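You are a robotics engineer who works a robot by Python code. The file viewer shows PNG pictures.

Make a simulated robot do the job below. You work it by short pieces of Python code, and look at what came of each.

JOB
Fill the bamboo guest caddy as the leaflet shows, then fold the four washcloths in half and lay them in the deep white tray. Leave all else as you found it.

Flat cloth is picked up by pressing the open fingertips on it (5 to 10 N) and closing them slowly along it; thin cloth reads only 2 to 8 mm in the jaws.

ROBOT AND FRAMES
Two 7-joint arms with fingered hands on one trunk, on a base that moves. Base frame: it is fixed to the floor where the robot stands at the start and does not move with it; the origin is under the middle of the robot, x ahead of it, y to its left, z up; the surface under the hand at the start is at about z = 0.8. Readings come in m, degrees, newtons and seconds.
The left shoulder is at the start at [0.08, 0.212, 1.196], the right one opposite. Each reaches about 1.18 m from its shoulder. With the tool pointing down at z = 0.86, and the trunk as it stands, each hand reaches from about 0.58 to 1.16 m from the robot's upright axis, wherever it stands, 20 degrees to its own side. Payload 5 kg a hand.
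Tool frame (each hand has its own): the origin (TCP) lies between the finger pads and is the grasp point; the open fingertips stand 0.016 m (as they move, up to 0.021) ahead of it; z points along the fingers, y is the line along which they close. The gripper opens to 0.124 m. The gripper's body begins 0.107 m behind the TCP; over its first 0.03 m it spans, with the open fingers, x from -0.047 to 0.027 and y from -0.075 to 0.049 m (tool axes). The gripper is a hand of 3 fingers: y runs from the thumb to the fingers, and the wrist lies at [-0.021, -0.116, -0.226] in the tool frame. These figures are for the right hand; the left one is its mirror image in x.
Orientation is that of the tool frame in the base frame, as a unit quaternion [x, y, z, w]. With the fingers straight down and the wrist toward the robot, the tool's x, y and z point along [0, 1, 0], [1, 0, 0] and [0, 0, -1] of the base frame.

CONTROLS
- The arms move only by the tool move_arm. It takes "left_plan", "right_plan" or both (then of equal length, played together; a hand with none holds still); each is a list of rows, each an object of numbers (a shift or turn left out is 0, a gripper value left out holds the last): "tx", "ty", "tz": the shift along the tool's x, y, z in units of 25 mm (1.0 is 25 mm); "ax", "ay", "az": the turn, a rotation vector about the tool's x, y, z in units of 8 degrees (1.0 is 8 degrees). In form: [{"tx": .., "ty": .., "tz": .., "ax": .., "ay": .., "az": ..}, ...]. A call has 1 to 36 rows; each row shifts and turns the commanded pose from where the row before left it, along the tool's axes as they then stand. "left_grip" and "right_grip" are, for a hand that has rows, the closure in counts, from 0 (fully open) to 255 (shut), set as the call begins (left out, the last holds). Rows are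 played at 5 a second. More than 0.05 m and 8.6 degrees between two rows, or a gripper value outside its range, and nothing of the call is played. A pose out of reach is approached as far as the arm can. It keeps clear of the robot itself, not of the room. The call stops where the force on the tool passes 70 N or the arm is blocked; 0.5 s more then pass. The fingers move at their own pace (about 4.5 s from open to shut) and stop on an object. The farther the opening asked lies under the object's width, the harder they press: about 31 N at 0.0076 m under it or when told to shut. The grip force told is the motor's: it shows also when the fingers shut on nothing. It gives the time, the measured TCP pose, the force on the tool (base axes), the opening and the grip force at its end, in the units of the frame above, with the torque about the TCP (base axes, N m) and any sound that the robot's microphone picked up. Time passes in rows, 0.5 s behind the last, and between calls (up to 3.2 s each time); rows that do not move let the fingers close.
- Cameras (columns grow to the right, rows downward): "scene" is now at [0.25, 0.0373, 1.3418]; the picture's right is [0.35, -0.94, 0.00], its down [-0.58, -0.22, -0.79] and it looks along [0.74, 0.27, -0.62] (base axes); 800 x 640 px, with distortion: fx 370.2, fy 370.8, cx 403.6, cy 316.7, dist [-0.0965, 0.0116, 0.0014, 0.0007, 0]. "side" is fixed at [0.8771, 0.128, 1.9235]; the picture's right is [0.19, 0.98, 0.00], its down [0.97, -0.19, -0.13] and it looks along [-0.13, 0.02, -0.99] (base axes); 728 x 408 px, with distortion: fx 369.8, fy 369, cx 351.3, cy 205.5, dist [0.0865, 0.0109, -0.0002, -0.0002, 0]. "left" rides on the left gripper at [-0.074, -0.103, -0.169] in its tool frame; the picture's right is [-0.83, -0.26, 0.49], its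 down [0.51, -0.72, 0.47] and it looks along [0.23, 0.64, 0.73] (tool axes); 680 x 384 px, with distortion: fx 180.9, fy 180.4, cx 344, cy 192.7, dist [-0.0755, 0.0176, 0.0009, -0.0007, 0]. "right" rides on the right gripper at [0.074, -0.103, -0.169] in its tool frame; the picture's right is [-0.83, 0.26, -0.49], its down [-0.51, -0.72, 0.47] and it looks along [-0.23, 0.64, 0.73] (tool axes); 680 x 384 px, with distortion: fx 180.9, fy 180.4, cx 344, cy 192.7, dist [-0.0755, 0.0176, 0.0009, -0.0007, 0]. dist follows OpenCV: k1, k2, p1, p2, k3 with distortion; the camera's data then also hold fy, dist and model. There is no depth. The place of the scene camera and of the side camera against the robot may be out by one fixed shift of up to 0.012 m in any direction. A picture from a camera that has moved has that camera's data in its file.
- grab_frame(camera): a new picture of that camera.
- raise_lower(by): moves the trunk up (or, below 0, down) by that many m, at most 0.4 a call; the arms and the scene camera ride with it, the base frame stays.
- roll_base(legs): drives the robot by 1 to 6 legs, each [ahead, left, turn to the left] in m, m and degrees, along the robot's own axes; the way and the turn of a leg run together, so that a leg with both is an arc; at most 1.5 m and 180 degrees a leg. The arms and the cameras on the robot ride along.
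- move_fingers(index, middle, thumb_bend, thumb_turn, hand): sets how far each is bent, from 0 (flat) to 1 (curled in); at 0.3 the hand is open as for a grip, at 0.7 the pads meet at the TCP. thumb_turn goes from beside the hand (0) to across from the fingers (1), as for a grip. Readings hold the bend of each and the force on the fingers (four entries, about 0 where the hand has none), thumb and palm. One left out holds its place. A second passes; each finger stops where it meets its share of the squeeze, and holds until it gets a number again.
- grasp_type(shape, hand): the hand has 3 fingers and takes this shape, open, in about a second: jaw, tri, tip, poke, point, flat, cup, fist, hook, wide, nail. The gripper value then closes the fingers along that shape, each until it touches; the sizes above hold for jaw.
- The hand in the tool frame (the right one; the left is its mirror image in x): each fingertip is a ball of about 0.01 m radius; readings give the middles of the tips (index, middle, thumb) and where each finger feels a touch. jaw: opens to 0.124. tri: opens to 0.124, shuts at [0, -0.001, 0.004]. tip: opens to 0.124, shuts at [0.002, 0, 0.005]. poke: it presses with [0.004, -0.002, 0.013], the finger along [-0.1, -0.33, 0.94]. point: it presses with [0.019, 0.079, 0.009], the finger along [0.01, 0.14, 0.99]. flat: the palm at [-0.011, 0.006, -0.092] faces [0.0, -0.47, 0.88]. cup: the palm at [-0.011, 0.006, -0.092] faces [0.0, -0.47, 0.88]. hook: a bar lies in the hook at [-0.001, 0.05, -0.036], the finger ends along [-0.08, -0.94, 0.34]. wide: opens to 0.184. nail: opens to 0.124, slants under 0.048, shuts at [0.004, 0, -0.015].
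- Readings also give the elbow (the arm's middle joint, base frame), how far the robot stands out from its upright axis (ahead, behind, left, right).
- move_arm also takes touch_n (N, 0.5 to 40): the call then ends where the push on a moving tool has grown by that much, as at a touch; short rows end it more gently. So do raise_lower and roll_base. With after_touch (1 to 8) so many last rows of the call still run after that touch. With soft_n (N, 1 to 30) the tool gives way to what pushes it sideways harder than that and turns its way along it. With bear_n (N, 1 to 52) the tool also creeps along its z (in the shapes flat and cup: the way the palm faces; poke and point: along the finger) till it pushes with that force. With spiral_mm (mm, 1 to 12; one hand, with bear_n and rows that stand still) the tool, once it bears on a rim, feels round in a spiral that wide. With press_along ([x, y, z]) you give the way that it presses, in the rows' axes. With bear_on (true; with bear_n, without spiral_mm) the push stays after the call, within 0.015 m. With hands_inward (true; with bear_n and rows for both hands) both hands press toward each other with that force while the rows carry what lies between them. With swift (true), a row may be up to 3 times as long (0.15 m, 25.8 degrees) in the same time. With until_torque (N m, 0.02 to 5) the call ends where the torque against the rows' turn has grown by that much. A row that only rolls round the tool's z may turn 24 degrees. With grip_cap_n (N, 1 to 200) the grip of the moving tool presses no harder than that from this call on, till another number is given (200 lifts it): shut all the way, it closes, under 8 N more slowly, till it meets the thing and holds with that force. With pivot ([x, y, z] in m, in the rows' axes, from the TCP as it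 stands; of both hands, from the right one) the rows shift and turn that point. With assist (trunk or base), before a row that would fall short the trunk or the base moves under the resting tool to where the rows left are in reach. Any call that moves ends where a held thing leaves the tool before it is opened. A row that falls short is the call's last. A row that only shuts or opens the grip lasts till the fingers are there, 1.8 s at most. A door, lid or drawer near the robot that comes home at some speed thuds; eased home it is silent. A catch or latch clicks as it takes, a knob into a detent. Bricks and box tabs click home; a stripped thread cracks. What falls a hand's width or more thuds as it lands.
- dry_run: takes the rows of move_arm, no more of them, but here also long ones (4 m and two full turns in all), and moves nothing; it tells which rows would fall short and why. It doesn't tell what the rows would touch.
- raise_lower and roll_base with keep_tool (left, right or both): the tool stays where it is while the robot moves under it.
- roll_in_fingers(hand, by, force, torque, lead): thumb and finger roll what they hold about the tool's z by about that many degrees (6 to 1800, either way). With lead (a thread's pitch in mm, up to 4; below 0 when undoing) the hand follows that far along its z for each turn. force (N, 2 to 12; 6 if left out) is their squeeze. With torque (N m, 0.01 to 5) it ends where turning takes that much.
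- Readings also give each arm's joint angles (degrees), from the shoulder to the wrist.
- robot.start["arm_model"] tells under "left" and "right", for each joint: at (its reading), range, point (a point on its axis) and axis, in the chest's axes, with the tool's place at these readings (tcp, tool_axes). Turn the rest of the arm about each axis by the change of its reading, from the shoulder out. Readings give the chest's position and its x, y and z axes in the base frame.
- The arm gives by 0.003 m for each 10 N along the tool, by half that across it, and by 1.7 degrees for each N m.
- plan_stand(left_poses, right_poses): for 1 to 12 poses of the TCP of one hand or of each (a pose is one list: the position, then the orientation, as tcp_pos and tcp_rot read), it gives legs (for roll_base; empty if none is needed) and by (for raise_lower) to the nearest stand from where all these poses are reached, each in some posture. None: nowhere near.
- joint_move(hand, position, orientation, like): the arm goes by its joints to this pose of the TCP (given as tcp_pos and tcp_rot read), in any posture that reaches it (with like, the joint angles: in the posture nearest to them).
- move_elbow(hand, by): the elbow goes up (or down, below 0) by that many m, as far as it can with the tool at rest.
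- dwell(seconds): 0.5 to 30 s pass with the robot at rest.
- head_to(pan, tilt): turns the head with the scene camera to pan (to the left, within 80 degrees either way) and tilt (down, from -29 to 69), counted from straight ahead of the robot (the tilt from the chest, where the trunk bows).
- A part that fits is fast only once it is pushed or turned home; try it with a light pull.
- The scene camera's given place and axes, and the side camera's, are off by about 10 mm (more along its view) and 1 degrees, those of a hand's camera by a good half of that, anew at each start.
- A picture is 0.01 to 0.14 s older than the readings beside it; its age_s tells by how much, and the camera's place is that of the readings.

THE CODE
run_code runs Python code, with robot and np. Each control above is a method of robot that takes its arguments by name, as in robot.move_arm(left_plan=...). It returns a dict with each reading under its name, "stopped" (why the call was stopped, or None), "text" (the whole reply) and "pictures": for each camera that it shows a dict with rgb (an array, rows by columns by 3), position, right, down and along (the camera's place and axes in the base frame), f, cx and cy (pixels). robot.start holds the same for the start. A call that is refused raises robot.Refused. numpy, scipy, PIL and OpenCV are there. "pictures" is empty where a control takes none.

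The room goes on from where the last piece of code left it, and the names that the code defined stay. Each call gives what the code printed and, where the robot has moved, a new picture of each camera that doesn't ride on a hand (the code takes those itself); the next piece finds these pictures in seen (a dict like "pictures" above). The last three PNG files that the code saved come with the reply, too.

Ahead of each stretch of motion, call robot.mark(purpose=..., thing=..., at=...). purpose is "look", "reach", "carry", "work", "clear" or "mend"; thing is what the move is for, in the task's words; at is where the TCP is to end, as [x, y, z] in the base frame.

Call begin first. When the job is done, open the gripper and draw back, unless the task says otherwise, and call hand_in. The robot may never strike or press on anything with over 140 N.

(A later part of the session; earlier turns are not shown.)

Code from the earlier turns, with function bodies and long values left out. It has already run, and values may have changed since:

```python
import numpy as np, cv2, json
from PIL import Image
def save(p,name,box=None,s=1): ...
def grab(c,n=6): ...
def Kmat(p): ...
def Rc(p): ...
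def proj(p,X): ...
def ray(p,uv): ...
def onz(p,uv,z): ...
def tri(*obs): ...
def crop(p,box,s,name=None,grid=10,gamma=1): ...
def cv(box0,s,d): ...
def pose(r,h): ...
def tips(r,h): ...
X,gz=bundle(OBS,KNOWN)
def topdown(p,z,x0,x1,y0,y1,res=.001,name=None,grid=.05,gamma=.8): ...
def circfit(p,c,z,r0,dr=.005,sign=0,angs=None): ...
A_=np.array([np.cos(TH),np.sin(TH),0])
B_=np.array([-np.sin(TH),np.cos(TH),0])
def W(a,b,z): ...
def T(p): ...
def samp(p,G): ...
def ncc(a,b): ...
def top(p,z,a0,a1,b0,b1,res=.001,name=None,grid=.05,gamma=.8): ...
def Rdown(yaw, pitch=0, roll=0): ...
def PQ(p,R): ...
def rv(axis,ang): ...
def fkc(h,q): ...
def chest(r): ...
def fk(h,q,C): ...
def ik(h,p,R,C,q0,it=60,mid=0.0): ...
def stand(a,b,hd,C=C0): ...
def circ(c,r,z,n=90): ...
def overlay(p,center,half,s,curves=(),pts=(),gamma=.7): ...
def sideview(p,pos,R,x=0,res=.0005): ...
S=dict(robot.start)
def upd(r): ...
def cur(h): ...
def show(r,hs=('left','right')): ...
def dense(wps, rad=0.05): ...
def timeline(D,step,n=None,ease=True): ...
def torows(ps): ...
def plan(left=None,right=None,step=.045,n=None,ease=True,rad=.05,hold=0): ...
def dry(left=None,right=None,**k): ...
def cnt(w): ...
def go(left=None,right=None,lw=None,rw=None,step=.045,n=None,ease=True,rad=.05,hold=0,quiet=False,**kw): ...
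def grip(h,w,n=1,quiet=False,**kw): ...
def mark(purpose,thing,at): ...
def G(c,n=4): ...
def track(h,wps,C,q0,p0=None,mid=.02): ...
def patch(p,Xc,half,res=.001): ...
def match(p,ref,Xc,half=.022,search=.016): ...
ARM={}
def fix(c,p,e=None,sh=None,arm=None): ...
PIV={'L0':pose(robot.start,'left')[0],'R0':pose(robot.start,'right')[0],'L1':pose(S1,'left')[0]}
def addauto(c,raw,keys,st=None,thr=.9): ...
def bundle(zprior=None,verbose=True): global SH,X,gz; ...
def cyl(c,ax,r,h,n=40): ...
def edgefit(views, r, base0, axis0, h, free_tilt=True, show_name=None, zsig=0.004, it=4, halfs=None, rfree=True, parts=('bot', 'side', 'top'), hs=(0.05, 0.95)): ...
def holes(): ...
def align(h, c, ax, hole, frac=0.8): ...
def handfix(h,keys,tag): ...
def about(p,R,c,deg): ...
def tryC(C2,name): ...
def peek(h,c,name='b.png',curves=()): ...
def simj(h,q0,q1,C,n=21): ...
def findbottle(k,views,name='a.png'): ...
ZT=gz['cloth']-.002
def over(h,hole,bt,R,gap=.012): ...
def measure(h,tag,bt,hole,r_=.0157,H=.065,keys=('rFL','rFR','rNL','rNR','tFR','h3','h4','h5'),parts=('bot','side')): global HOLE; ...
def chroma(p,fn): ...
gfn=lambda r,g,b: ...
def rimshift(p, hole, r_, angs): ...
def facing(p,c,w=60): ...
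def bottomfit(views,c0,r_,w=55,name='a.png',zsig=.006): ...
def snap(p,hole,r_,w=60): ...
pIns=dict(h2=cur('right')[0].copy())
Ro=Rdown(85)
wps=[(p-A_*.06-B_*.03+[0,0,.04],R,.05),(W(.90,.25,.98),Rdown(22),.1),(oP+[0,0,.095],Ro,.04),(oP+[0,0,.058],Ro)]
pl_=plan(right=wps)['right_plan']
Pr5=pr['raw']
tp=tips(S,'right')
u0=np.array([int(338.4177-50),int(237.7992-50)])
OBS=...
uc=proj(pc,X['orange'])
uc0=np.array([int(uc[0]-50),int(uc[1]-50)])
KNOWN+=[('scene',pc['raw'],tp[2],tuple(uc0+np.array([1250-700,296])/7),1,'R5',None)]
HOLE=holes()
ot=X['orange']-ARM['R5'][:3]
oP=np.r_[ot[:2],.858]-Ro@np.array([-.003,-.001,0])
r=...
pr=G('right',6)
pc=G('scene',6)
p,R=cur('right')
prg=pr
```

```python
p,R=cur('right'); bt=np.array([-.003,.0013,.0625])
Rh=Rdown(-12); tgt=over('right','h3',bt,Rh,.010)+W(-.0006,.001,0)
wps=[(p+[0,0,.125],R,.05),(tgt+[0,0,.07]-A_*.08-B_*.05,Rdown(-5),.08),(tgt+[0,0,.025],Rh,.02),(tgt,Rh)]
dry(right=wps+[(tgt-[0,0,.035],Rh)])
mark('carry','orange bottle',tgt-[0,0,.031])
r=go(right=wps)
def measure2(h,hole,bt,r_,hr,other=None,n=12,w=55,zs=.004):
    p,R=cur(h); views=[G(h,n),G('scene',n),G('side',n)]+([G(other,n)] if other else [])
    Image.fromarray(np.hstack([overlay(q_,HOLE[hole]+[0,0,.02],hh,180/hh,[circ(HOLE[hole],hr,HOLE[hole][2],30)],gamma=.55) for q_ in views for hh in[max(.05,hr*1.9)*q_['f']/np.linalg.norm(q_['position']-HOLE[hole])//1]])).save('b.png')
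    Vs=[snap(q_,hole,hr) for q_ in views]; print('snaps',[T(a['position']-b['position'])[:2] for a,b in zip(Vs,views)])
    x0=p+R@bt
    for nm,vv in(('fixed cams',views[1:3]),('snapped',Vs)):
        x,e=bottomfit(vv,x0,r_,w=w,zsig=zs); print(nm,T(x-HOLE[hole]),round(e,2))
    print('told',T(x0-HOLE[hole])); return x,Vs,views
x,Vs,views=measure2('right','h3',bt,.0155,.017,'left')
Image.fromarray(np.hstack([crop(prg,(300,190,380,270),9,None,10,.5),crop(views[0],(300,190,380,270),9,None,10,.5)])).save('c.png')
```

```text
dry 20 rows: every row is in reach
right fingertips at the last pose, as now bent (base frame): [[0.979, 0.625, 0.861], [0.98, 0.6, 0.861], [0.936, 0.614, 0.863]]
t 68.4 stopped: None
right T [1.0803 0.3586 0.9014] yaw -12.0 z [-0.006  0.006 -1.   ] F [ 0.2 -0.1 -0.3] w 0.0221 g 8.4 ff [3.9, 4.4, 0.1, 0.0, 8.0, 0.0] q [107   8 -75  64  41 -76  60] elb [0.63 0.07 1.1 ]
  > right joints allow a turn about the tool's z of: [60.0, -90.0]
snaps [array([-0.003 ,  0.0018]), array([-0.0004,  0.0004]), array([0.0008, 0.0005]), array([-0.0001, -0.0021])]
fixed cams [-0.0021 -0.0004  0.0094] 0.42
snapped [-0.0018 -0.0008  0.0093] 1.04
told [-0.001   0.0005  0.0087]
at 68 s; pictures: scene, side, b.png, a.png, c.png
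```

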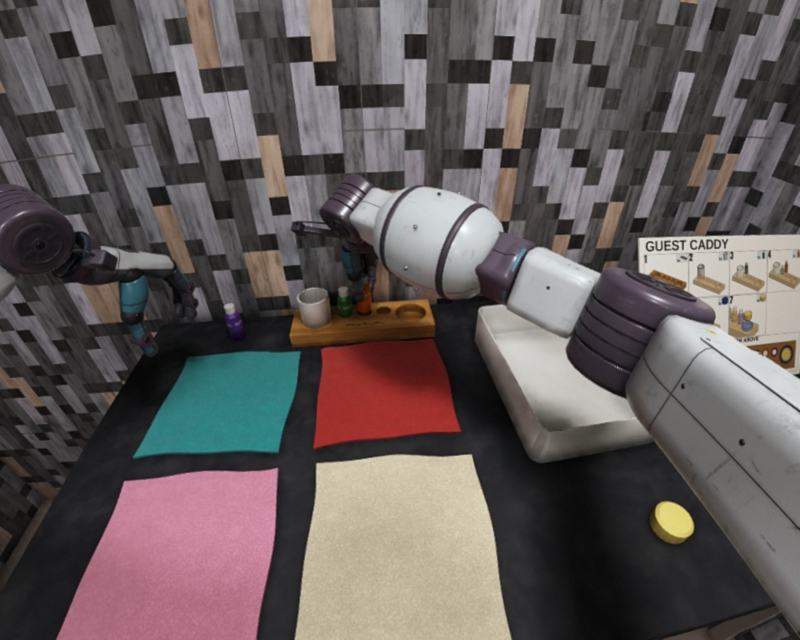

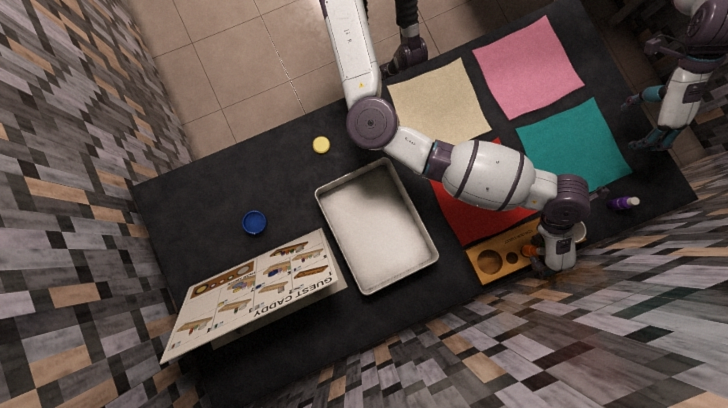

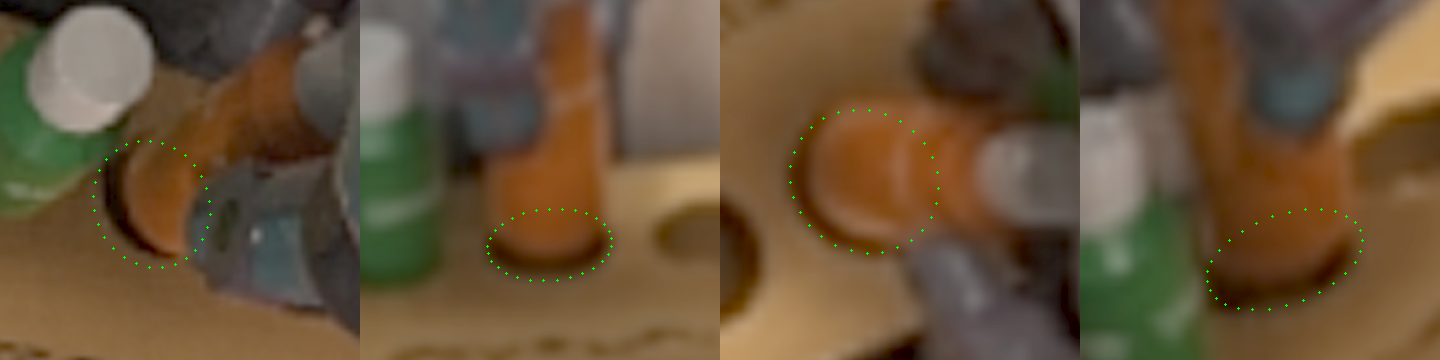

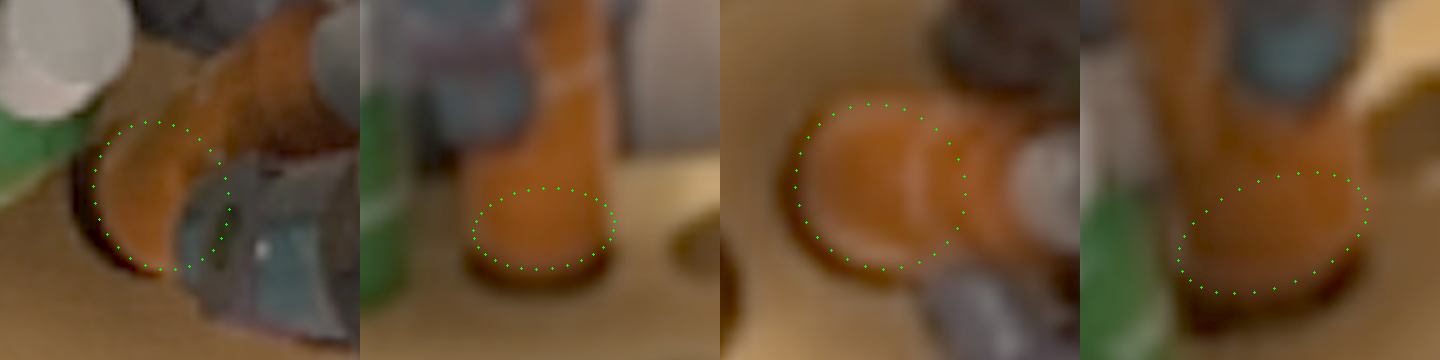

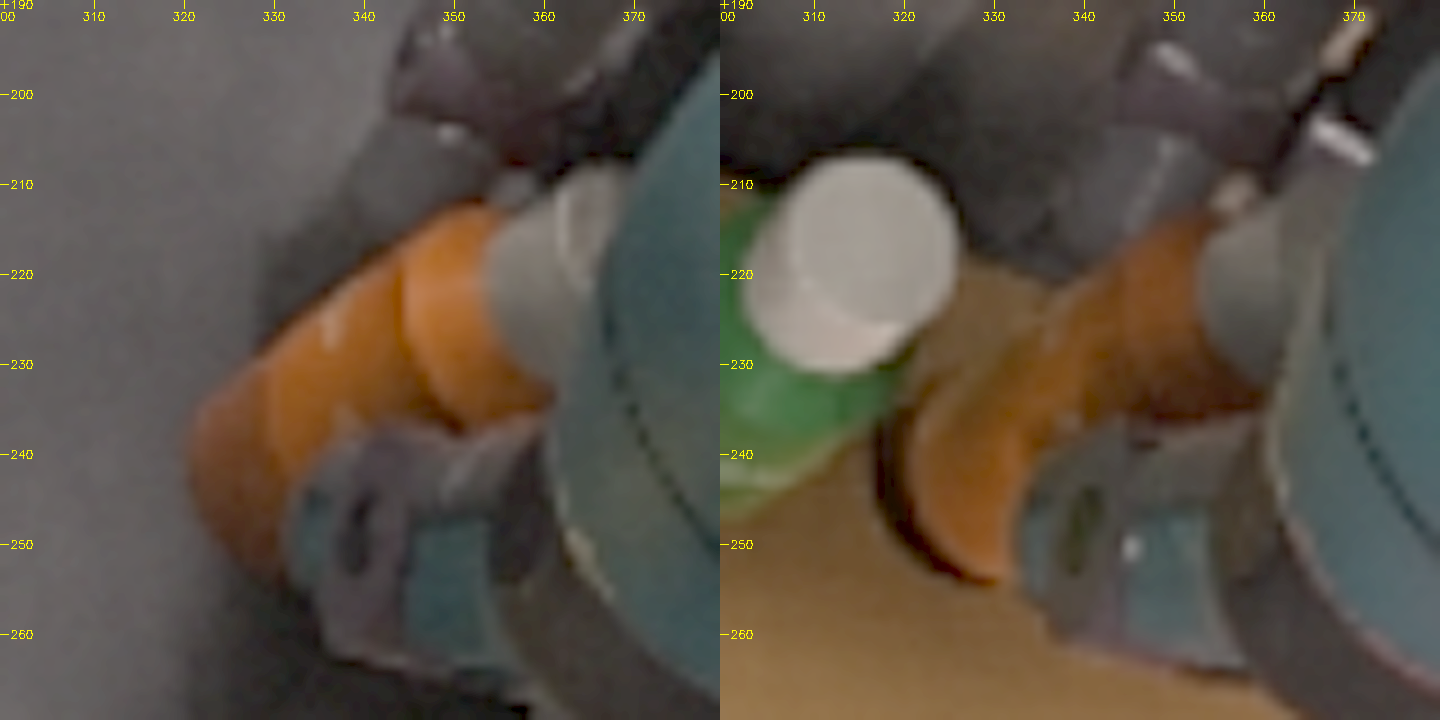

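```python
p,R=cur('right'); pa=p+W(.0016,.0005,-.0093)
r=go(right=[(pa+[0,0,.005],R,.002),(pa-[0,0,.027],R)],step=.003,ease=False,touch_n=3)
d=pa[2]-cur('right')[0][2]; print('depth',d, T(cur('right')[0]-pa),S['right_wrist_torque'])
_=peek('right',HOLE['h3']+[0,0,.02])
```

```text
t 71.5 stopped: stopped in row 13 (right hand): the force on the tool changed by as much as was asked; the commanded pose now lies on the row's line, as far along as the tool got
right T [1.0824 0.3597 0.8714] yaw -12.0 z [-0.007  0.003 -1.   ] F [ 0.3  0.2 -0.1] w 0.023 g 10.5 ff [6.0, 5.1, 0.0, 0.0, 10.0, 0.1] q [105   7 -75  62  40 -74  60] elb [0.63 0.07 1.08]
  > right joints allow a turn about the tool's z of: [60.0, -90.0]
  > stopped in row 13 (right hand): the force on the tool changed by as much as was asked; the commanded pose now lies on the row's line, as far along as the tool got
depth 0.02070000000000005 [ 0.0004  0.0006 -0.0207] [-0.05, 0.05, -0.01]
at 71 s; pictures: scene, side, b.png
```

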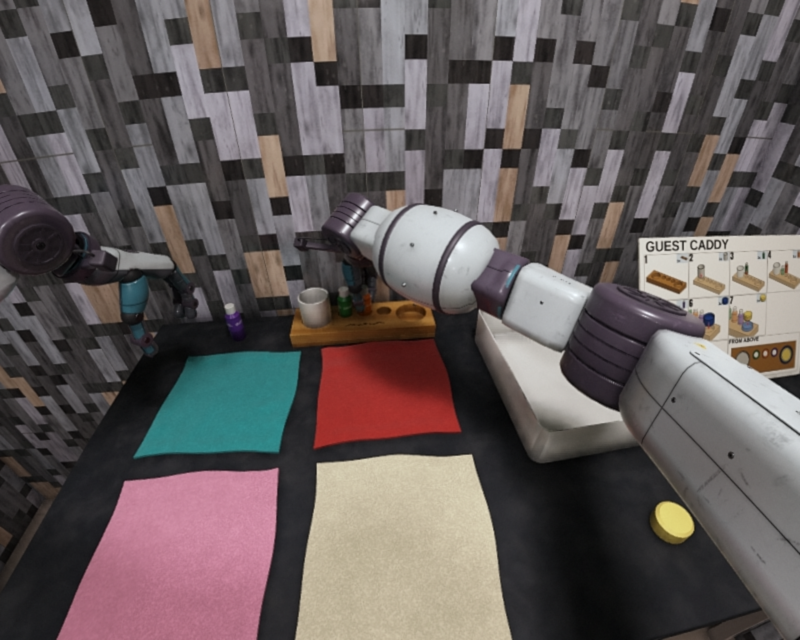

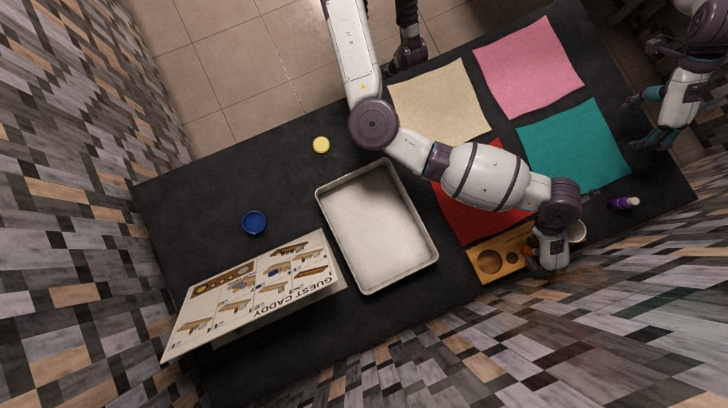

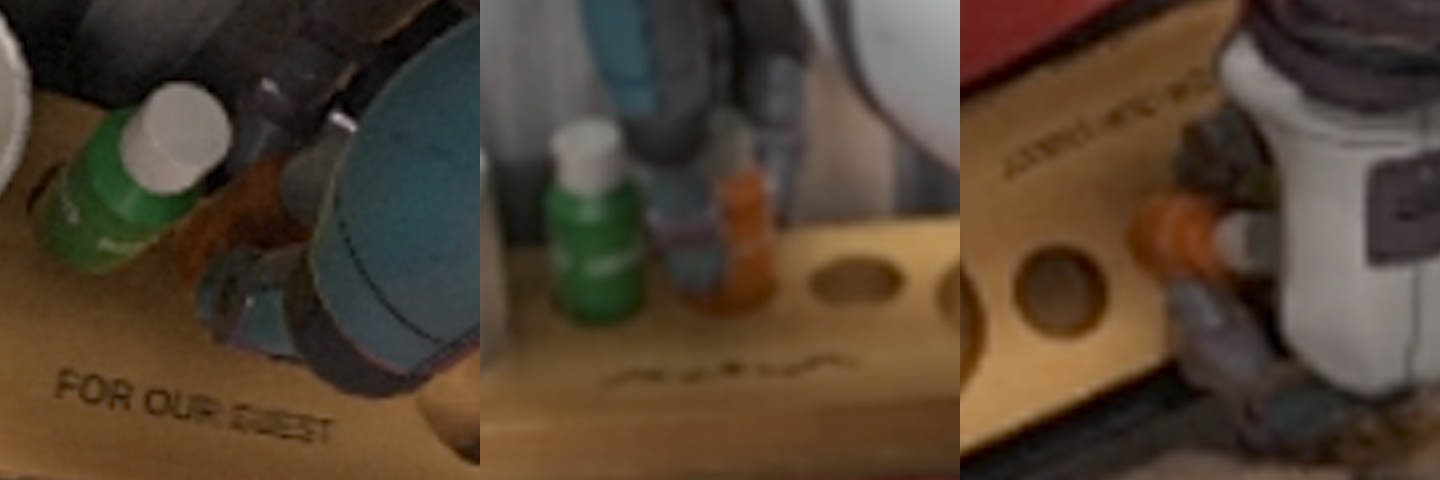

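```python
pIns['h3']=cur('right')[0].copy()
p,R=cur('right')
mark('clear','orange bottle',p+[0,0,.06])
r=grip('right',.034)
Rd=Rdown(0); dP=np.r_[X['dish'][:2],.835]-Rd@np.array([-.003,0,0])
r=go(right=[(p-A_*.001+[0,0,.03],R,.01),(p-A_*.006+[0,0,.062],R)],step=.025,ease=False)
p,R=cur('right')
wps=[(p-A_*.07-B_*.03+[0,0,.035],R,.05),(W(.70,-.04,.97),Rdown(0),.12),(dP+[0,0,.085],Rd,.04),(dP+[0,0,.045],Rd)]
dry(right=wps+[(dP,Rd)])
mark('reach','blue soap dish',dP)
r=go(right=wps,rw=.034) if False else None
# first rows keep the opening (wall near), so open only after leaving the wall: the fingers are slow, 1.5 cm in the first rows
print(len(plan(right=wps)['right_plan']))
```

```text
t 72.6 stopped: None
right T [1.0825 0.3597 0.8714] yaw -12.0 z [-0.006  0.006 -1.   ] F [0.2 0.3 0.2] w 0.0325 g 0.1 ff [0.0, 0.0, 0.0, 0.0, 0.0, 0.0] q [105   7 -75  62  40 -74  60] elb [0.63 0.07 1.08]
  > right joints allow a turn about the tool's z of: [60.0, -90.0]
t 73.7 stopped: None
right T [1.0755 0.3602 0.9333] yaw -12.0 z [-0.005  0.004 -1.   ] F [ 0.5  0.1 -0.2] w 0.0339 g 0.1 ff [0.1, 0.0, 0.0, 0.0, 0.0, 0.0] q [108   8 -73  65  41 -79  60] elb [0.63 0.07 1.1 ]
  > right joints allow a turn about the tool's z of: [60.0, -90.0]
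dry 23 rows: every row is in reach
right fingertips at the last pose, as now bent (base frame): [[0.757, -0.132, 0.833], [0.763, -0.155, 0.833], [0.706, -0.153, 0.834]]
22
at 74 s; pictures: scene, side
```

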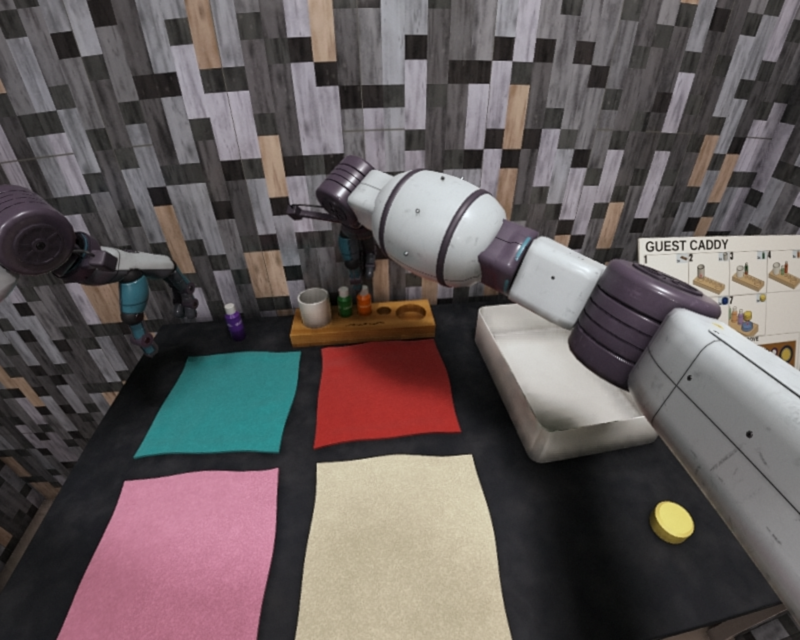

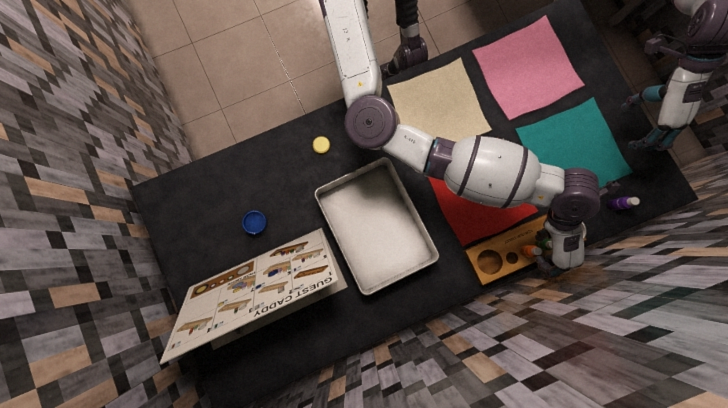

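```python
r=go(right=wps,rw=.088)
Pd=grab('right',8); Sd=dict(S)
Rp_=Rdown(0); uP=np.r_[X['purple'][:2],.856]-Rp_@np.array([.003,0,0])
Rh=Rdown(8); t4=HOLE['h4']-Rh@[.003,0,.056]
wl=[(uP+[0,0,.085]-A_*.01,Rp_,.035),(uP+[0,0,.055],Rp_)]
dry(left=wl+[(uP,Rp_,0),(uP+[0,0,.1]-A_*.02,Rp_),(t4+[0,0,.09]-A_*.02,Rh),(t4,Rh),(t4-[0,0,.025],Rh)])
mark('reach','purple bottle',uP)
r=go(left=wl,lw=.050)
pl=G('left',6); pc=G('scene',6); tp=tips(S,'left')
print(proj(pl,X['purple']),proj(pc,X['purple']))
Image.fromarray(np.hstack([overlay(q_,X['purple'],hh,350/hh,[circ(X['purple'],.0103,X['purple'][2],20),circ(X['purple'],.0157,gz['cloth']-.002,20)],tp,gamma=.55) for q_,hh in((pl,50),(pc,35))])).save('b.png')
crop(Pd,(0,0,680,384),2.2,'a.png',20,.7)
```

```text
t 78.5 stopped: None
right T [ 0.6745 -0.323   0.8828] yaw 0.1 z [-0.003 -0.002 -1.   ] F [ 0.4  0.1 -0.2] w 0.0882 g 0.1 ff [0.0, 0.1, 0.0, 0.0, 0.0, 0.0] q [ 82  93 -64 101  88 -41   2] elb [ 0.13 -0.32  1.2 ]
  > right joints allow a turn about the tool's z of: [160.0, -170.0]
dry 20 rows: every row is in reach
left fingertips at the last pose, as now bent (base frame): [[1.02, 0.574, 0.856], [1.011, 0.598, 0.857], [0.926, 0.545, 0.857]]
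t 80.2 stopped: None
left T [1.0655 0.6455 0.9106] yaw -0.1 z [-0.002  0.003 -1.   ] F [0.  0.  0.1] w 0.051 g 0.0 ff [0.0, 0.0, 0.1, 0.1, 0.1, 0.1] q [ 85  45 -40  84  43 -76  30] elb [0.57 0.86 1.01]
  > left joints allow a turn about the tool's z of: [110.0, -140.0]
[350.0714 238.2543] [229.4044 305.2364]
at 80 s; pictures: scene, side, b.png, a.png
```

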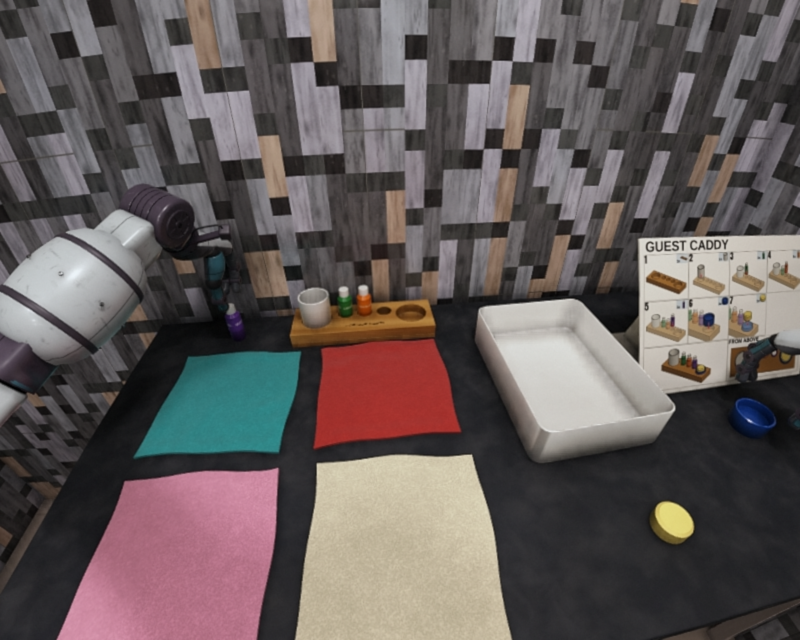

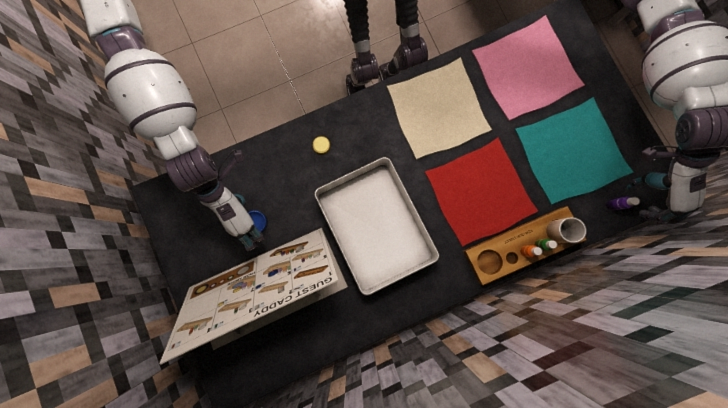

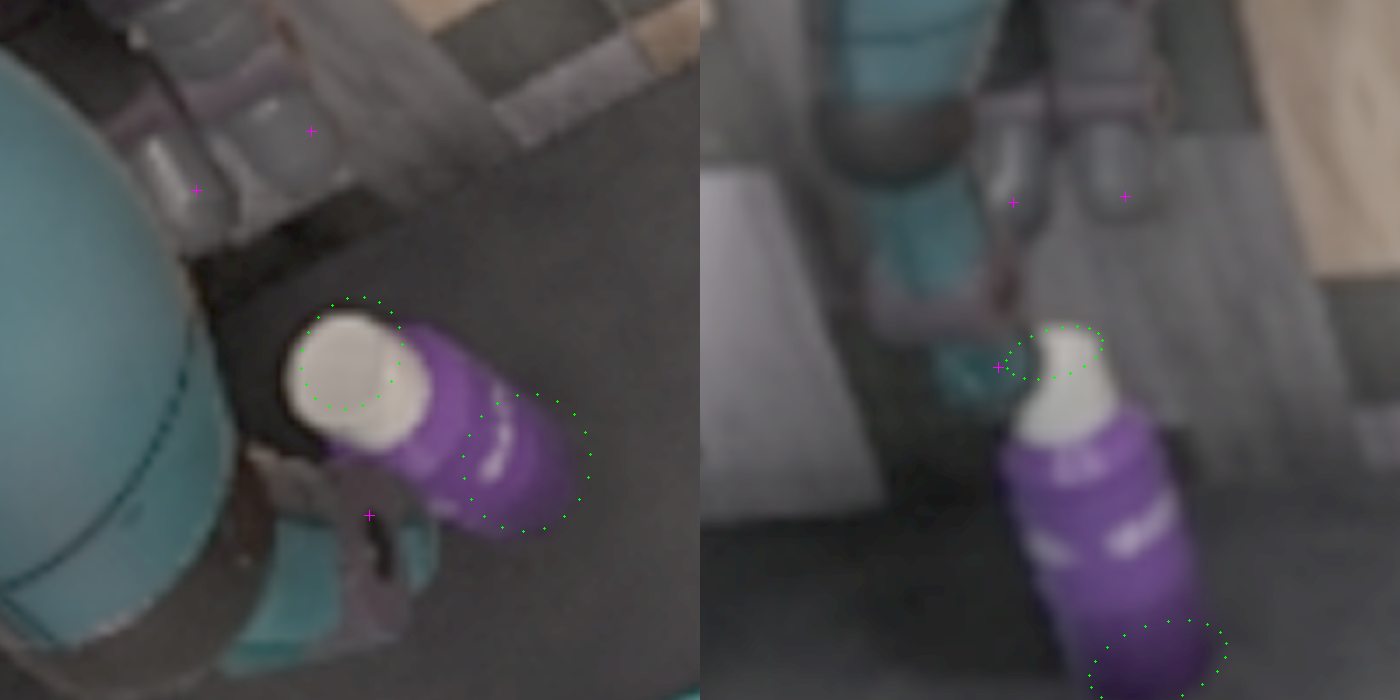

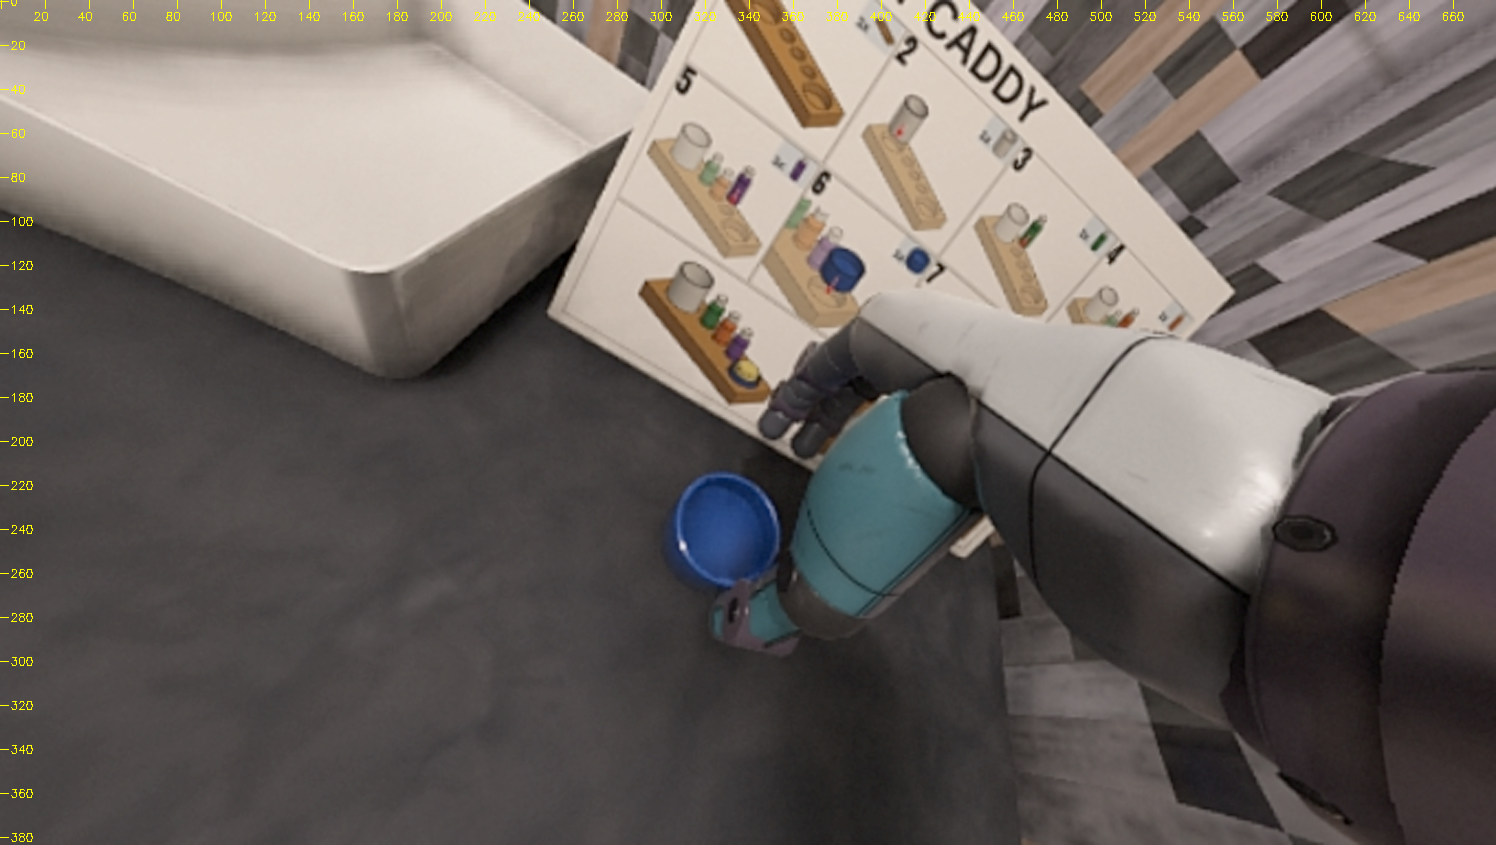

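```python
PIV['L7']=cur('left')[0]; u0=np.array([300,188]); uc0=np.array([194,270]); raw=pl['raw']
OBS+=[('left',raw,'purple',tuple(u0+np.array([340,370])/7),.6,'L7')]
addauto('left',raw,['tFR','tFL','rFL','cNL'],'L7')
KNOWN+=[('left',raw,tp[0],tuple(u0+np.array([298,146])/7),.8,'L7','L7'),('left',raw,tp[1],tuple(u0+np.array([190,205])/7),1,'L7','L7'),
 ('scene',pc['raw'],tp[0],tuple(uc0+np.array([1120-700,183])/10),1,'L7',None),('scene',pc['raw'],tp[2],tuple(uc0+np.array([985-700,362])/10),1,'L7',None)]
bundle(verbose=False); HOLE=holes(); print(T(ARM['L7'][:3]),T(X['purple']),gz)
ut=X['purple']-ARM['L7'][:3]
uP=np.r_[ut[:2],.856]-Rp_@np.array([.003,0,0]); print(T(uP))
r=go(left=[(uP+[0,0,.04],Rp_,.01),(uP,Rp_)],step=.02)
if not r['stopped'] and np.linalg.norm(S['left_force'])<2:
    r=grip('left',0,n=2,grip_cap_n=12)
print(S['left_fingertips'])
plg=G('left',6)
ft=np.array(S['left_fingertips']); bt=np.array([.003,ft[2,1]+.0235,.856+ARM['L7'][2]-(gz['cloth']-.002)]); print(bt)
if S['left_grasp_force']>5 and .017<S['left_width']<.03:
    p,R=cur('left'); tgt=over('left','h4',bt,Rh,.011)-A_*.002
    wps=[(p+[0,0,.09]-A_*.012,R,.04),(W(1.03,.46,.985),Rdown(4),.1),(tgt+[0,0,.075]-A_*.012,Rh,.03),(tgt+[0,0,.02],Rh,.015),(tgt,Rh)]
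    mark('carry','purple bottle',tgt-[0,0,.032])
    r=go(left=wps,step=.04)
    x,Vs,views=measure2('left','h4',bt,.0155,.017)
    Image.fromarray(np.hstack([crop(plg,(310,190,390,270),9,None,10,.5),crop(views[0],(310,190,390,270),9,None,10,.5)])).save('c.png')
```

```text
left tFR (0.98, array([-0.001,  0.003])); left tFL (1.0, array([-0.0011, -0.0008])); left rFL (0.97, array([-0.001 ,  0.0034])); left cNL (0.97, array([-0.0025,  0.0026])); 
[-0.0003 -0.0011  0.0022] [1.0649 0.649  0.8873] {'bottle': np.float64(0.8874459705457456), 'caddy': np.float64(0.8305022423492668), 'cloth': np.float64(0.802409435410075)}
[1.0652 0.647  0.856 ]
t 81.6 stopped: None
left T [1.0656 0.6468 0.8564] yaw -0.1 z [ 0.006 -0.005 -1.   ] F [0.1 0.1 0.2] w 0.051 g 0.0 ff [0.0, 0.0, 0.0, 0.1, 0.0, 0.0] q [ 81  44 -40  83  42 -72  30] elb [0.56 0.86 0.99]
  > left joints allow a turn about the tool's z of: [110.0, -140.0]
t 83.6 stopped: None
left T [1.0656 0.6467 0.8561] yaw -0.1 z [ 0.005 -0.006 -1.   ] F [-0.  -0.1  0.2] w 0.0244 g 8.0 ff [4.4, 2.6, 0.0, 0.1, 7.9, 0.0] q [ 81  44 -40  83  42 -72  30] elb [0.56 0.86 0.99]
  > left joints allow a turn about the tool's z of: [110.0, -140.0]
[[-0.009, 0.0193, 0.0036], [0.0161, 0.019, 0.0054], [-0.0019, -0.0235, 0.0023]]
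[0.003  0.     0.0578]
t 87.1 stopped: None
left T [1.08   0.3062 0.898 ] yaw 7.9 z [-0.004  0.004 -1.   ] F [ 0.1 -0.  -0.5] w 0.0221 g 8.2 ff [5.0, 3.6, 0.1, 0.0, 7.6, 0.0] q [ 94  15 -52  72  24 -87  54] elb [0.67 0.62 1.01]
  > left joints allow a turn about the tool's z of: [110.0, -80.0]
snaps [array([ 0.    , -0.0004]), array([-0.0003,  0.0003]), array([0.0002, 0.0001])]
fixed cams [-0.0033  0.0009  0.0094] 0.66
snapped [-0.003   0.0011  0.0089] 0.66
told [-0.0013  0.0002  0.0097]
at 87 s; pictures: scene, side, b.png, a.png, c.png
```

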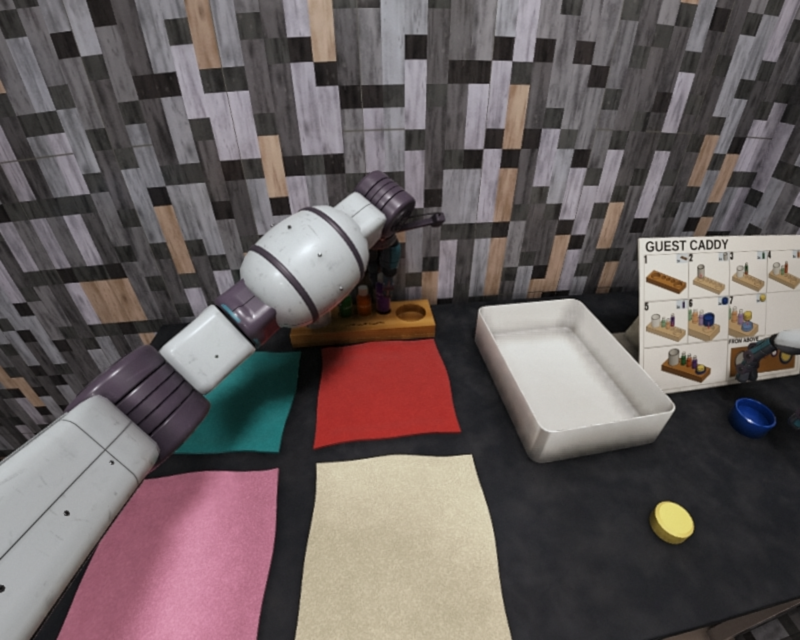

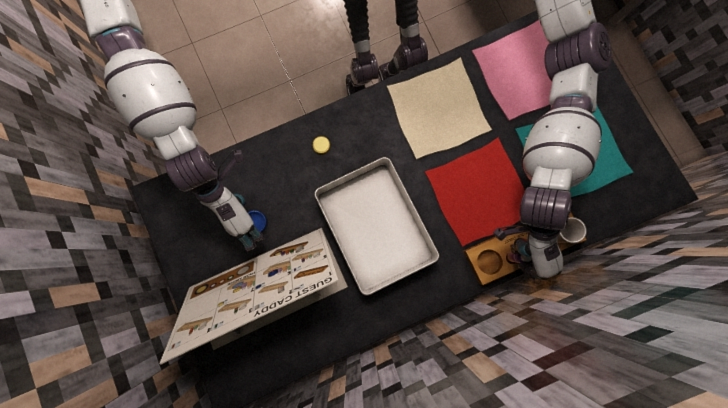

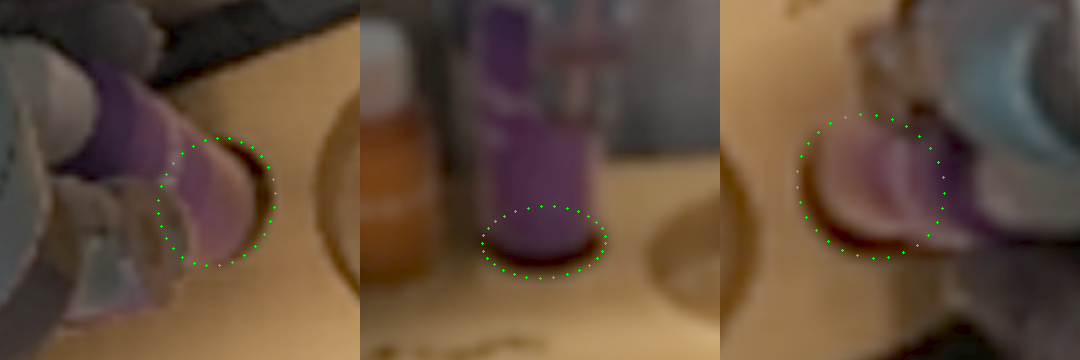

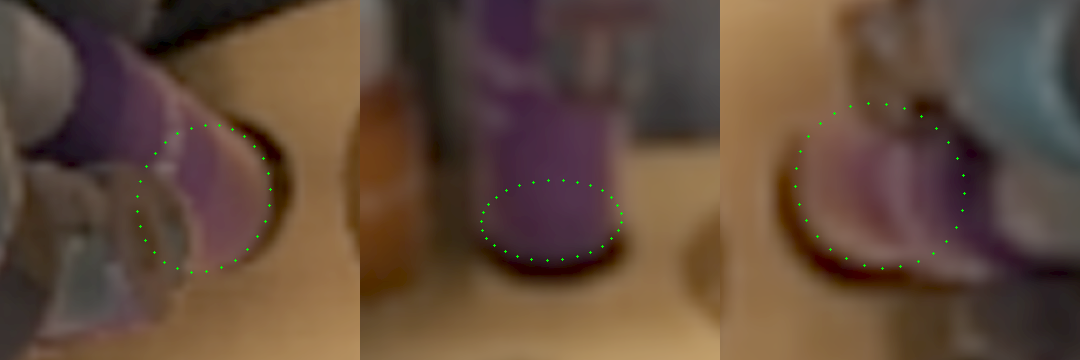

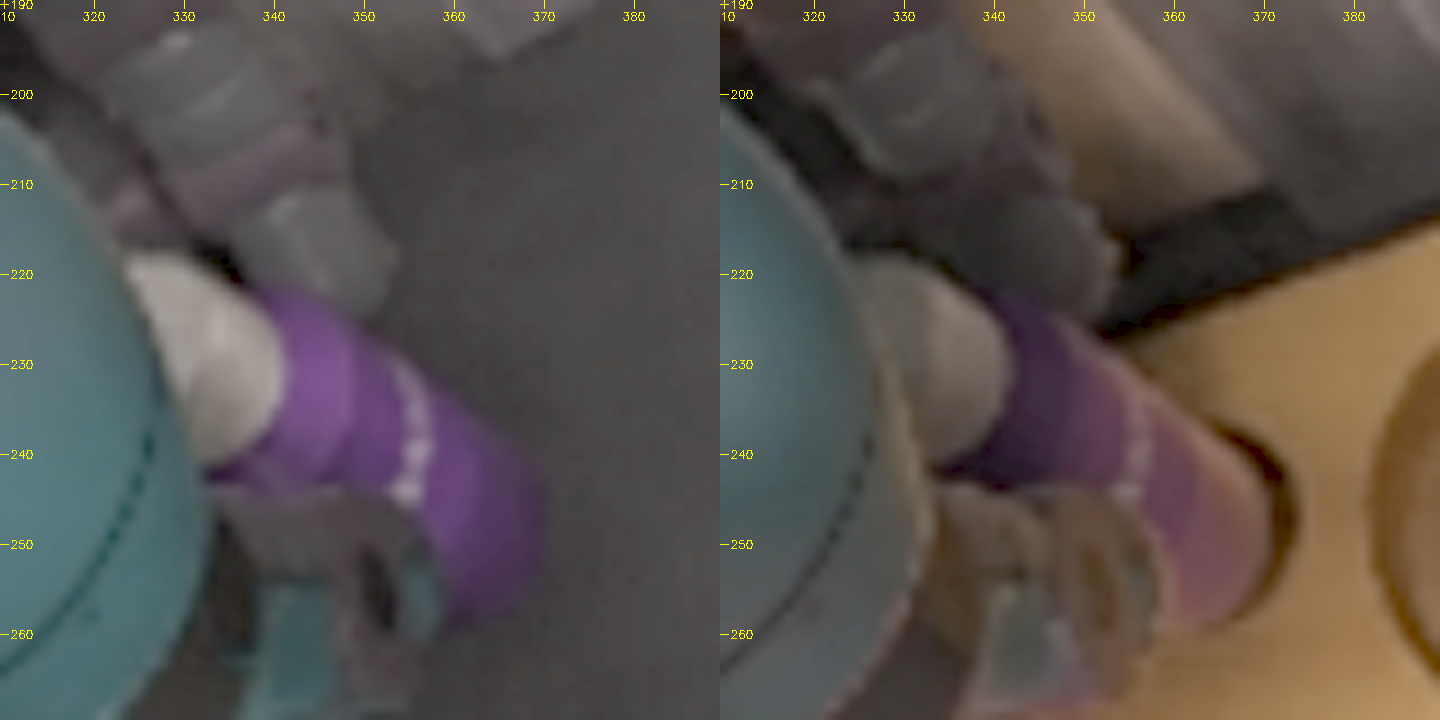

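```python
p,R=cur('left'); pa=p+W(.0028,-.001,-.0091)
r=go(left=[(pa+[0,0,.005],R,.002),(pa-[0,0,.027],R)],step=.003,ease=False,touch_n=3)
d=pa[2]-cur('left')[0][2]; print('depth',d, T(cur('left')[0]-pa),S['left_wrist_torque'])
_=peek('left',HOLE['h4']+[0,0,.02])
```

```text
t 90.3 stopped: stopped in row 13 (left hand): the force on the tool changed by as much as was asked; the commanded pose now lies on the row's line, as far along as the tool got
left T [1.0827 0.3052 0.8675] yaw 7.9 z [-0.003  0.003 -1.   ] F [-0.2 -0.   0.7] w 0.0227 g 10.1 ff [5.3, 3.9, 0.0, 0.1, 9.7, 0.0] q [ 93  15 -54  70  24 -84  55] elb [0.66 0.62 1.  ]
  > left joints allow a turn about the tool's z of: [100.0, -70.0]
  > stopped in row 13 (left hand): the force on the tool changed by as much as was asked; the commanded pose now lies on the row's line, as far along as the tool got
depth 0.021399999999999975 [-0.0001 -0.     -0.0214] [0.02, 0.0, 0.01]
at 90 s; pictures: scene, side, b.png
```

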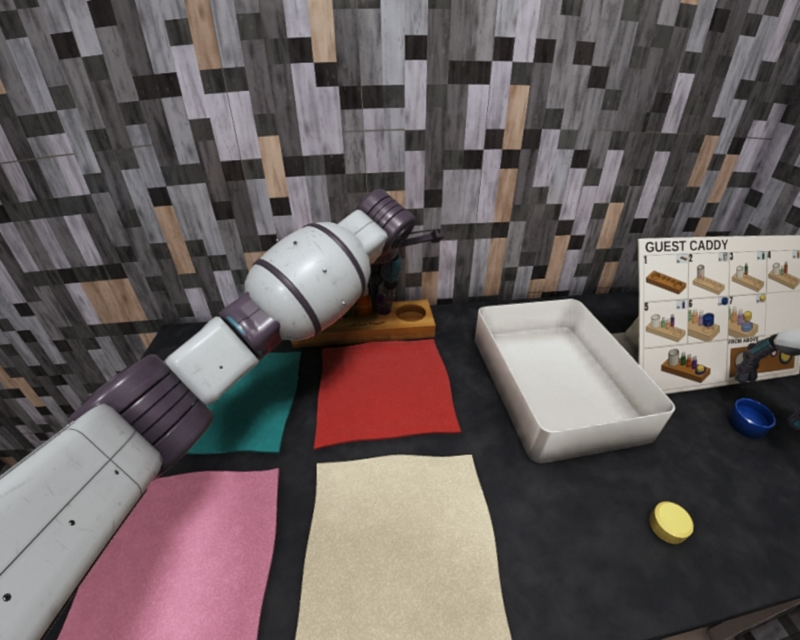

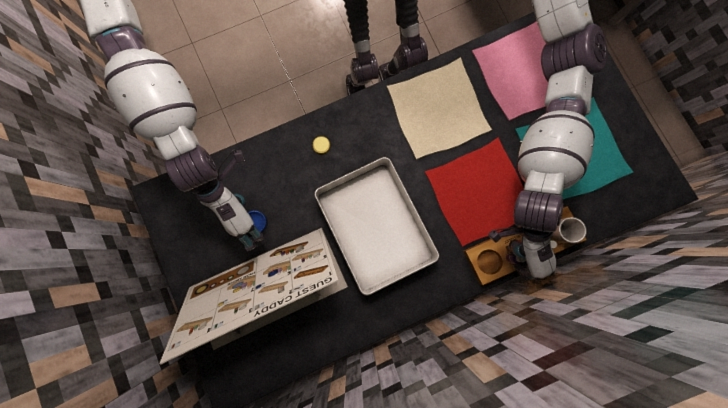

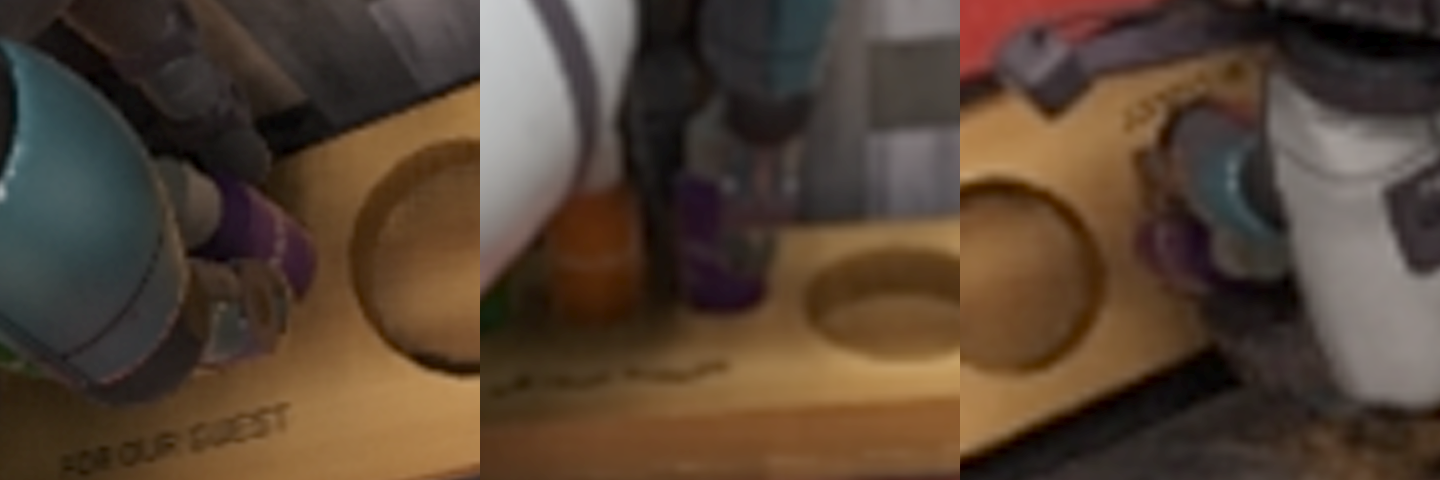

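```python
pIns['h4']=cur('left')[0].copy()
CL=dict(red=(.746,.997,.33),yellow=(.455,.708,.332),teal=(.745,.998,.628),pink=(.456,.71,.63))
for yl,yr in[(-90,90),(-75,75),(-60,60)]:
  for names in (list(CL),['red','yellow'],['teal','pink'],['red'],[]):
    Lp=[PQ(W(CL[k][1]-.025,CL[k][2],.818),Rdown(yl)) for k in names]+[PQ(W(.935,-.03,z),Rdown(yl)) for z in(.83,1.04)]
    Rq=[PQ(W(CL[k][0]+.025,CL[k][2],.818),Rdown(yr)) for k in names]+[PQ(W(.73,-.03,z),Rdown(yr)) for z in(.83,1.04)]
    print(yl,names,robot.plan_stand(left_poses=Lp,right_poses=Rq)['text'].replace('\n',' '))
print(T(np.r_[S['robot x, y, heading'][:2],0]),S['robot x, y, heading'][2]-14.3)
```

```text
-90 ['red', 'yellow', 'teal', 'pink'] legs: [[0.225, -0.15, 0.0]] by: 0.1
-90 ['red', 'yellow'] legs: [[0.15, -0.225, 0.0]] by: 0.0
-90 ['teal', 'pink'] legs: [[0.225, -0.075, 0.0]] by: 0.1
-90 ['red'] legs: [[0.15, -0.075, 0.0]] by: 0.0
-90 [] legs: [[0.15, -0.075, 0.0]] by: 0.0
-75 ['red', 'yellow', 'teal', 'pink'] legs: [[0.15, 0.0, 0.0], [0.0, 0.0, -15.0]] by: 0.1
-75 ['red', 'yellow'] legs: [[0.075, -0.15, 0.0]] by: 0.0
-75 ['teal', 'pink'] legs: [[0.15, -0.075, 0.0]] by: 0.1
-75 ['red'] legs: [[0.15, 0.0, 0.0]] by: 0.0
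-75 [] legs: [[0.15, 0.0, 0.0]] by: 0.0
-60 ['red', 'yellow', 'teal', 'pink'] legs: [[0.15, -0.15, 0.0]] by: 0.1
-60 ['red', 'yellow'] legs: [[0.15, -0.15, 0.0]] by: 0.1
-60 ['teal', 'pink'] legs: [[0.15, -0.075, 0.0]] by: 0.1
-60 ['red'] legs: [[0.075, -0.075, 0.0]] by: 0.0
-60 [] legs: [[0.075, -0.075, 0.0]] by: 0.0
[0.1221 0.3786 0.    ] -7.4
at 90 s; pictures: scene, side
```

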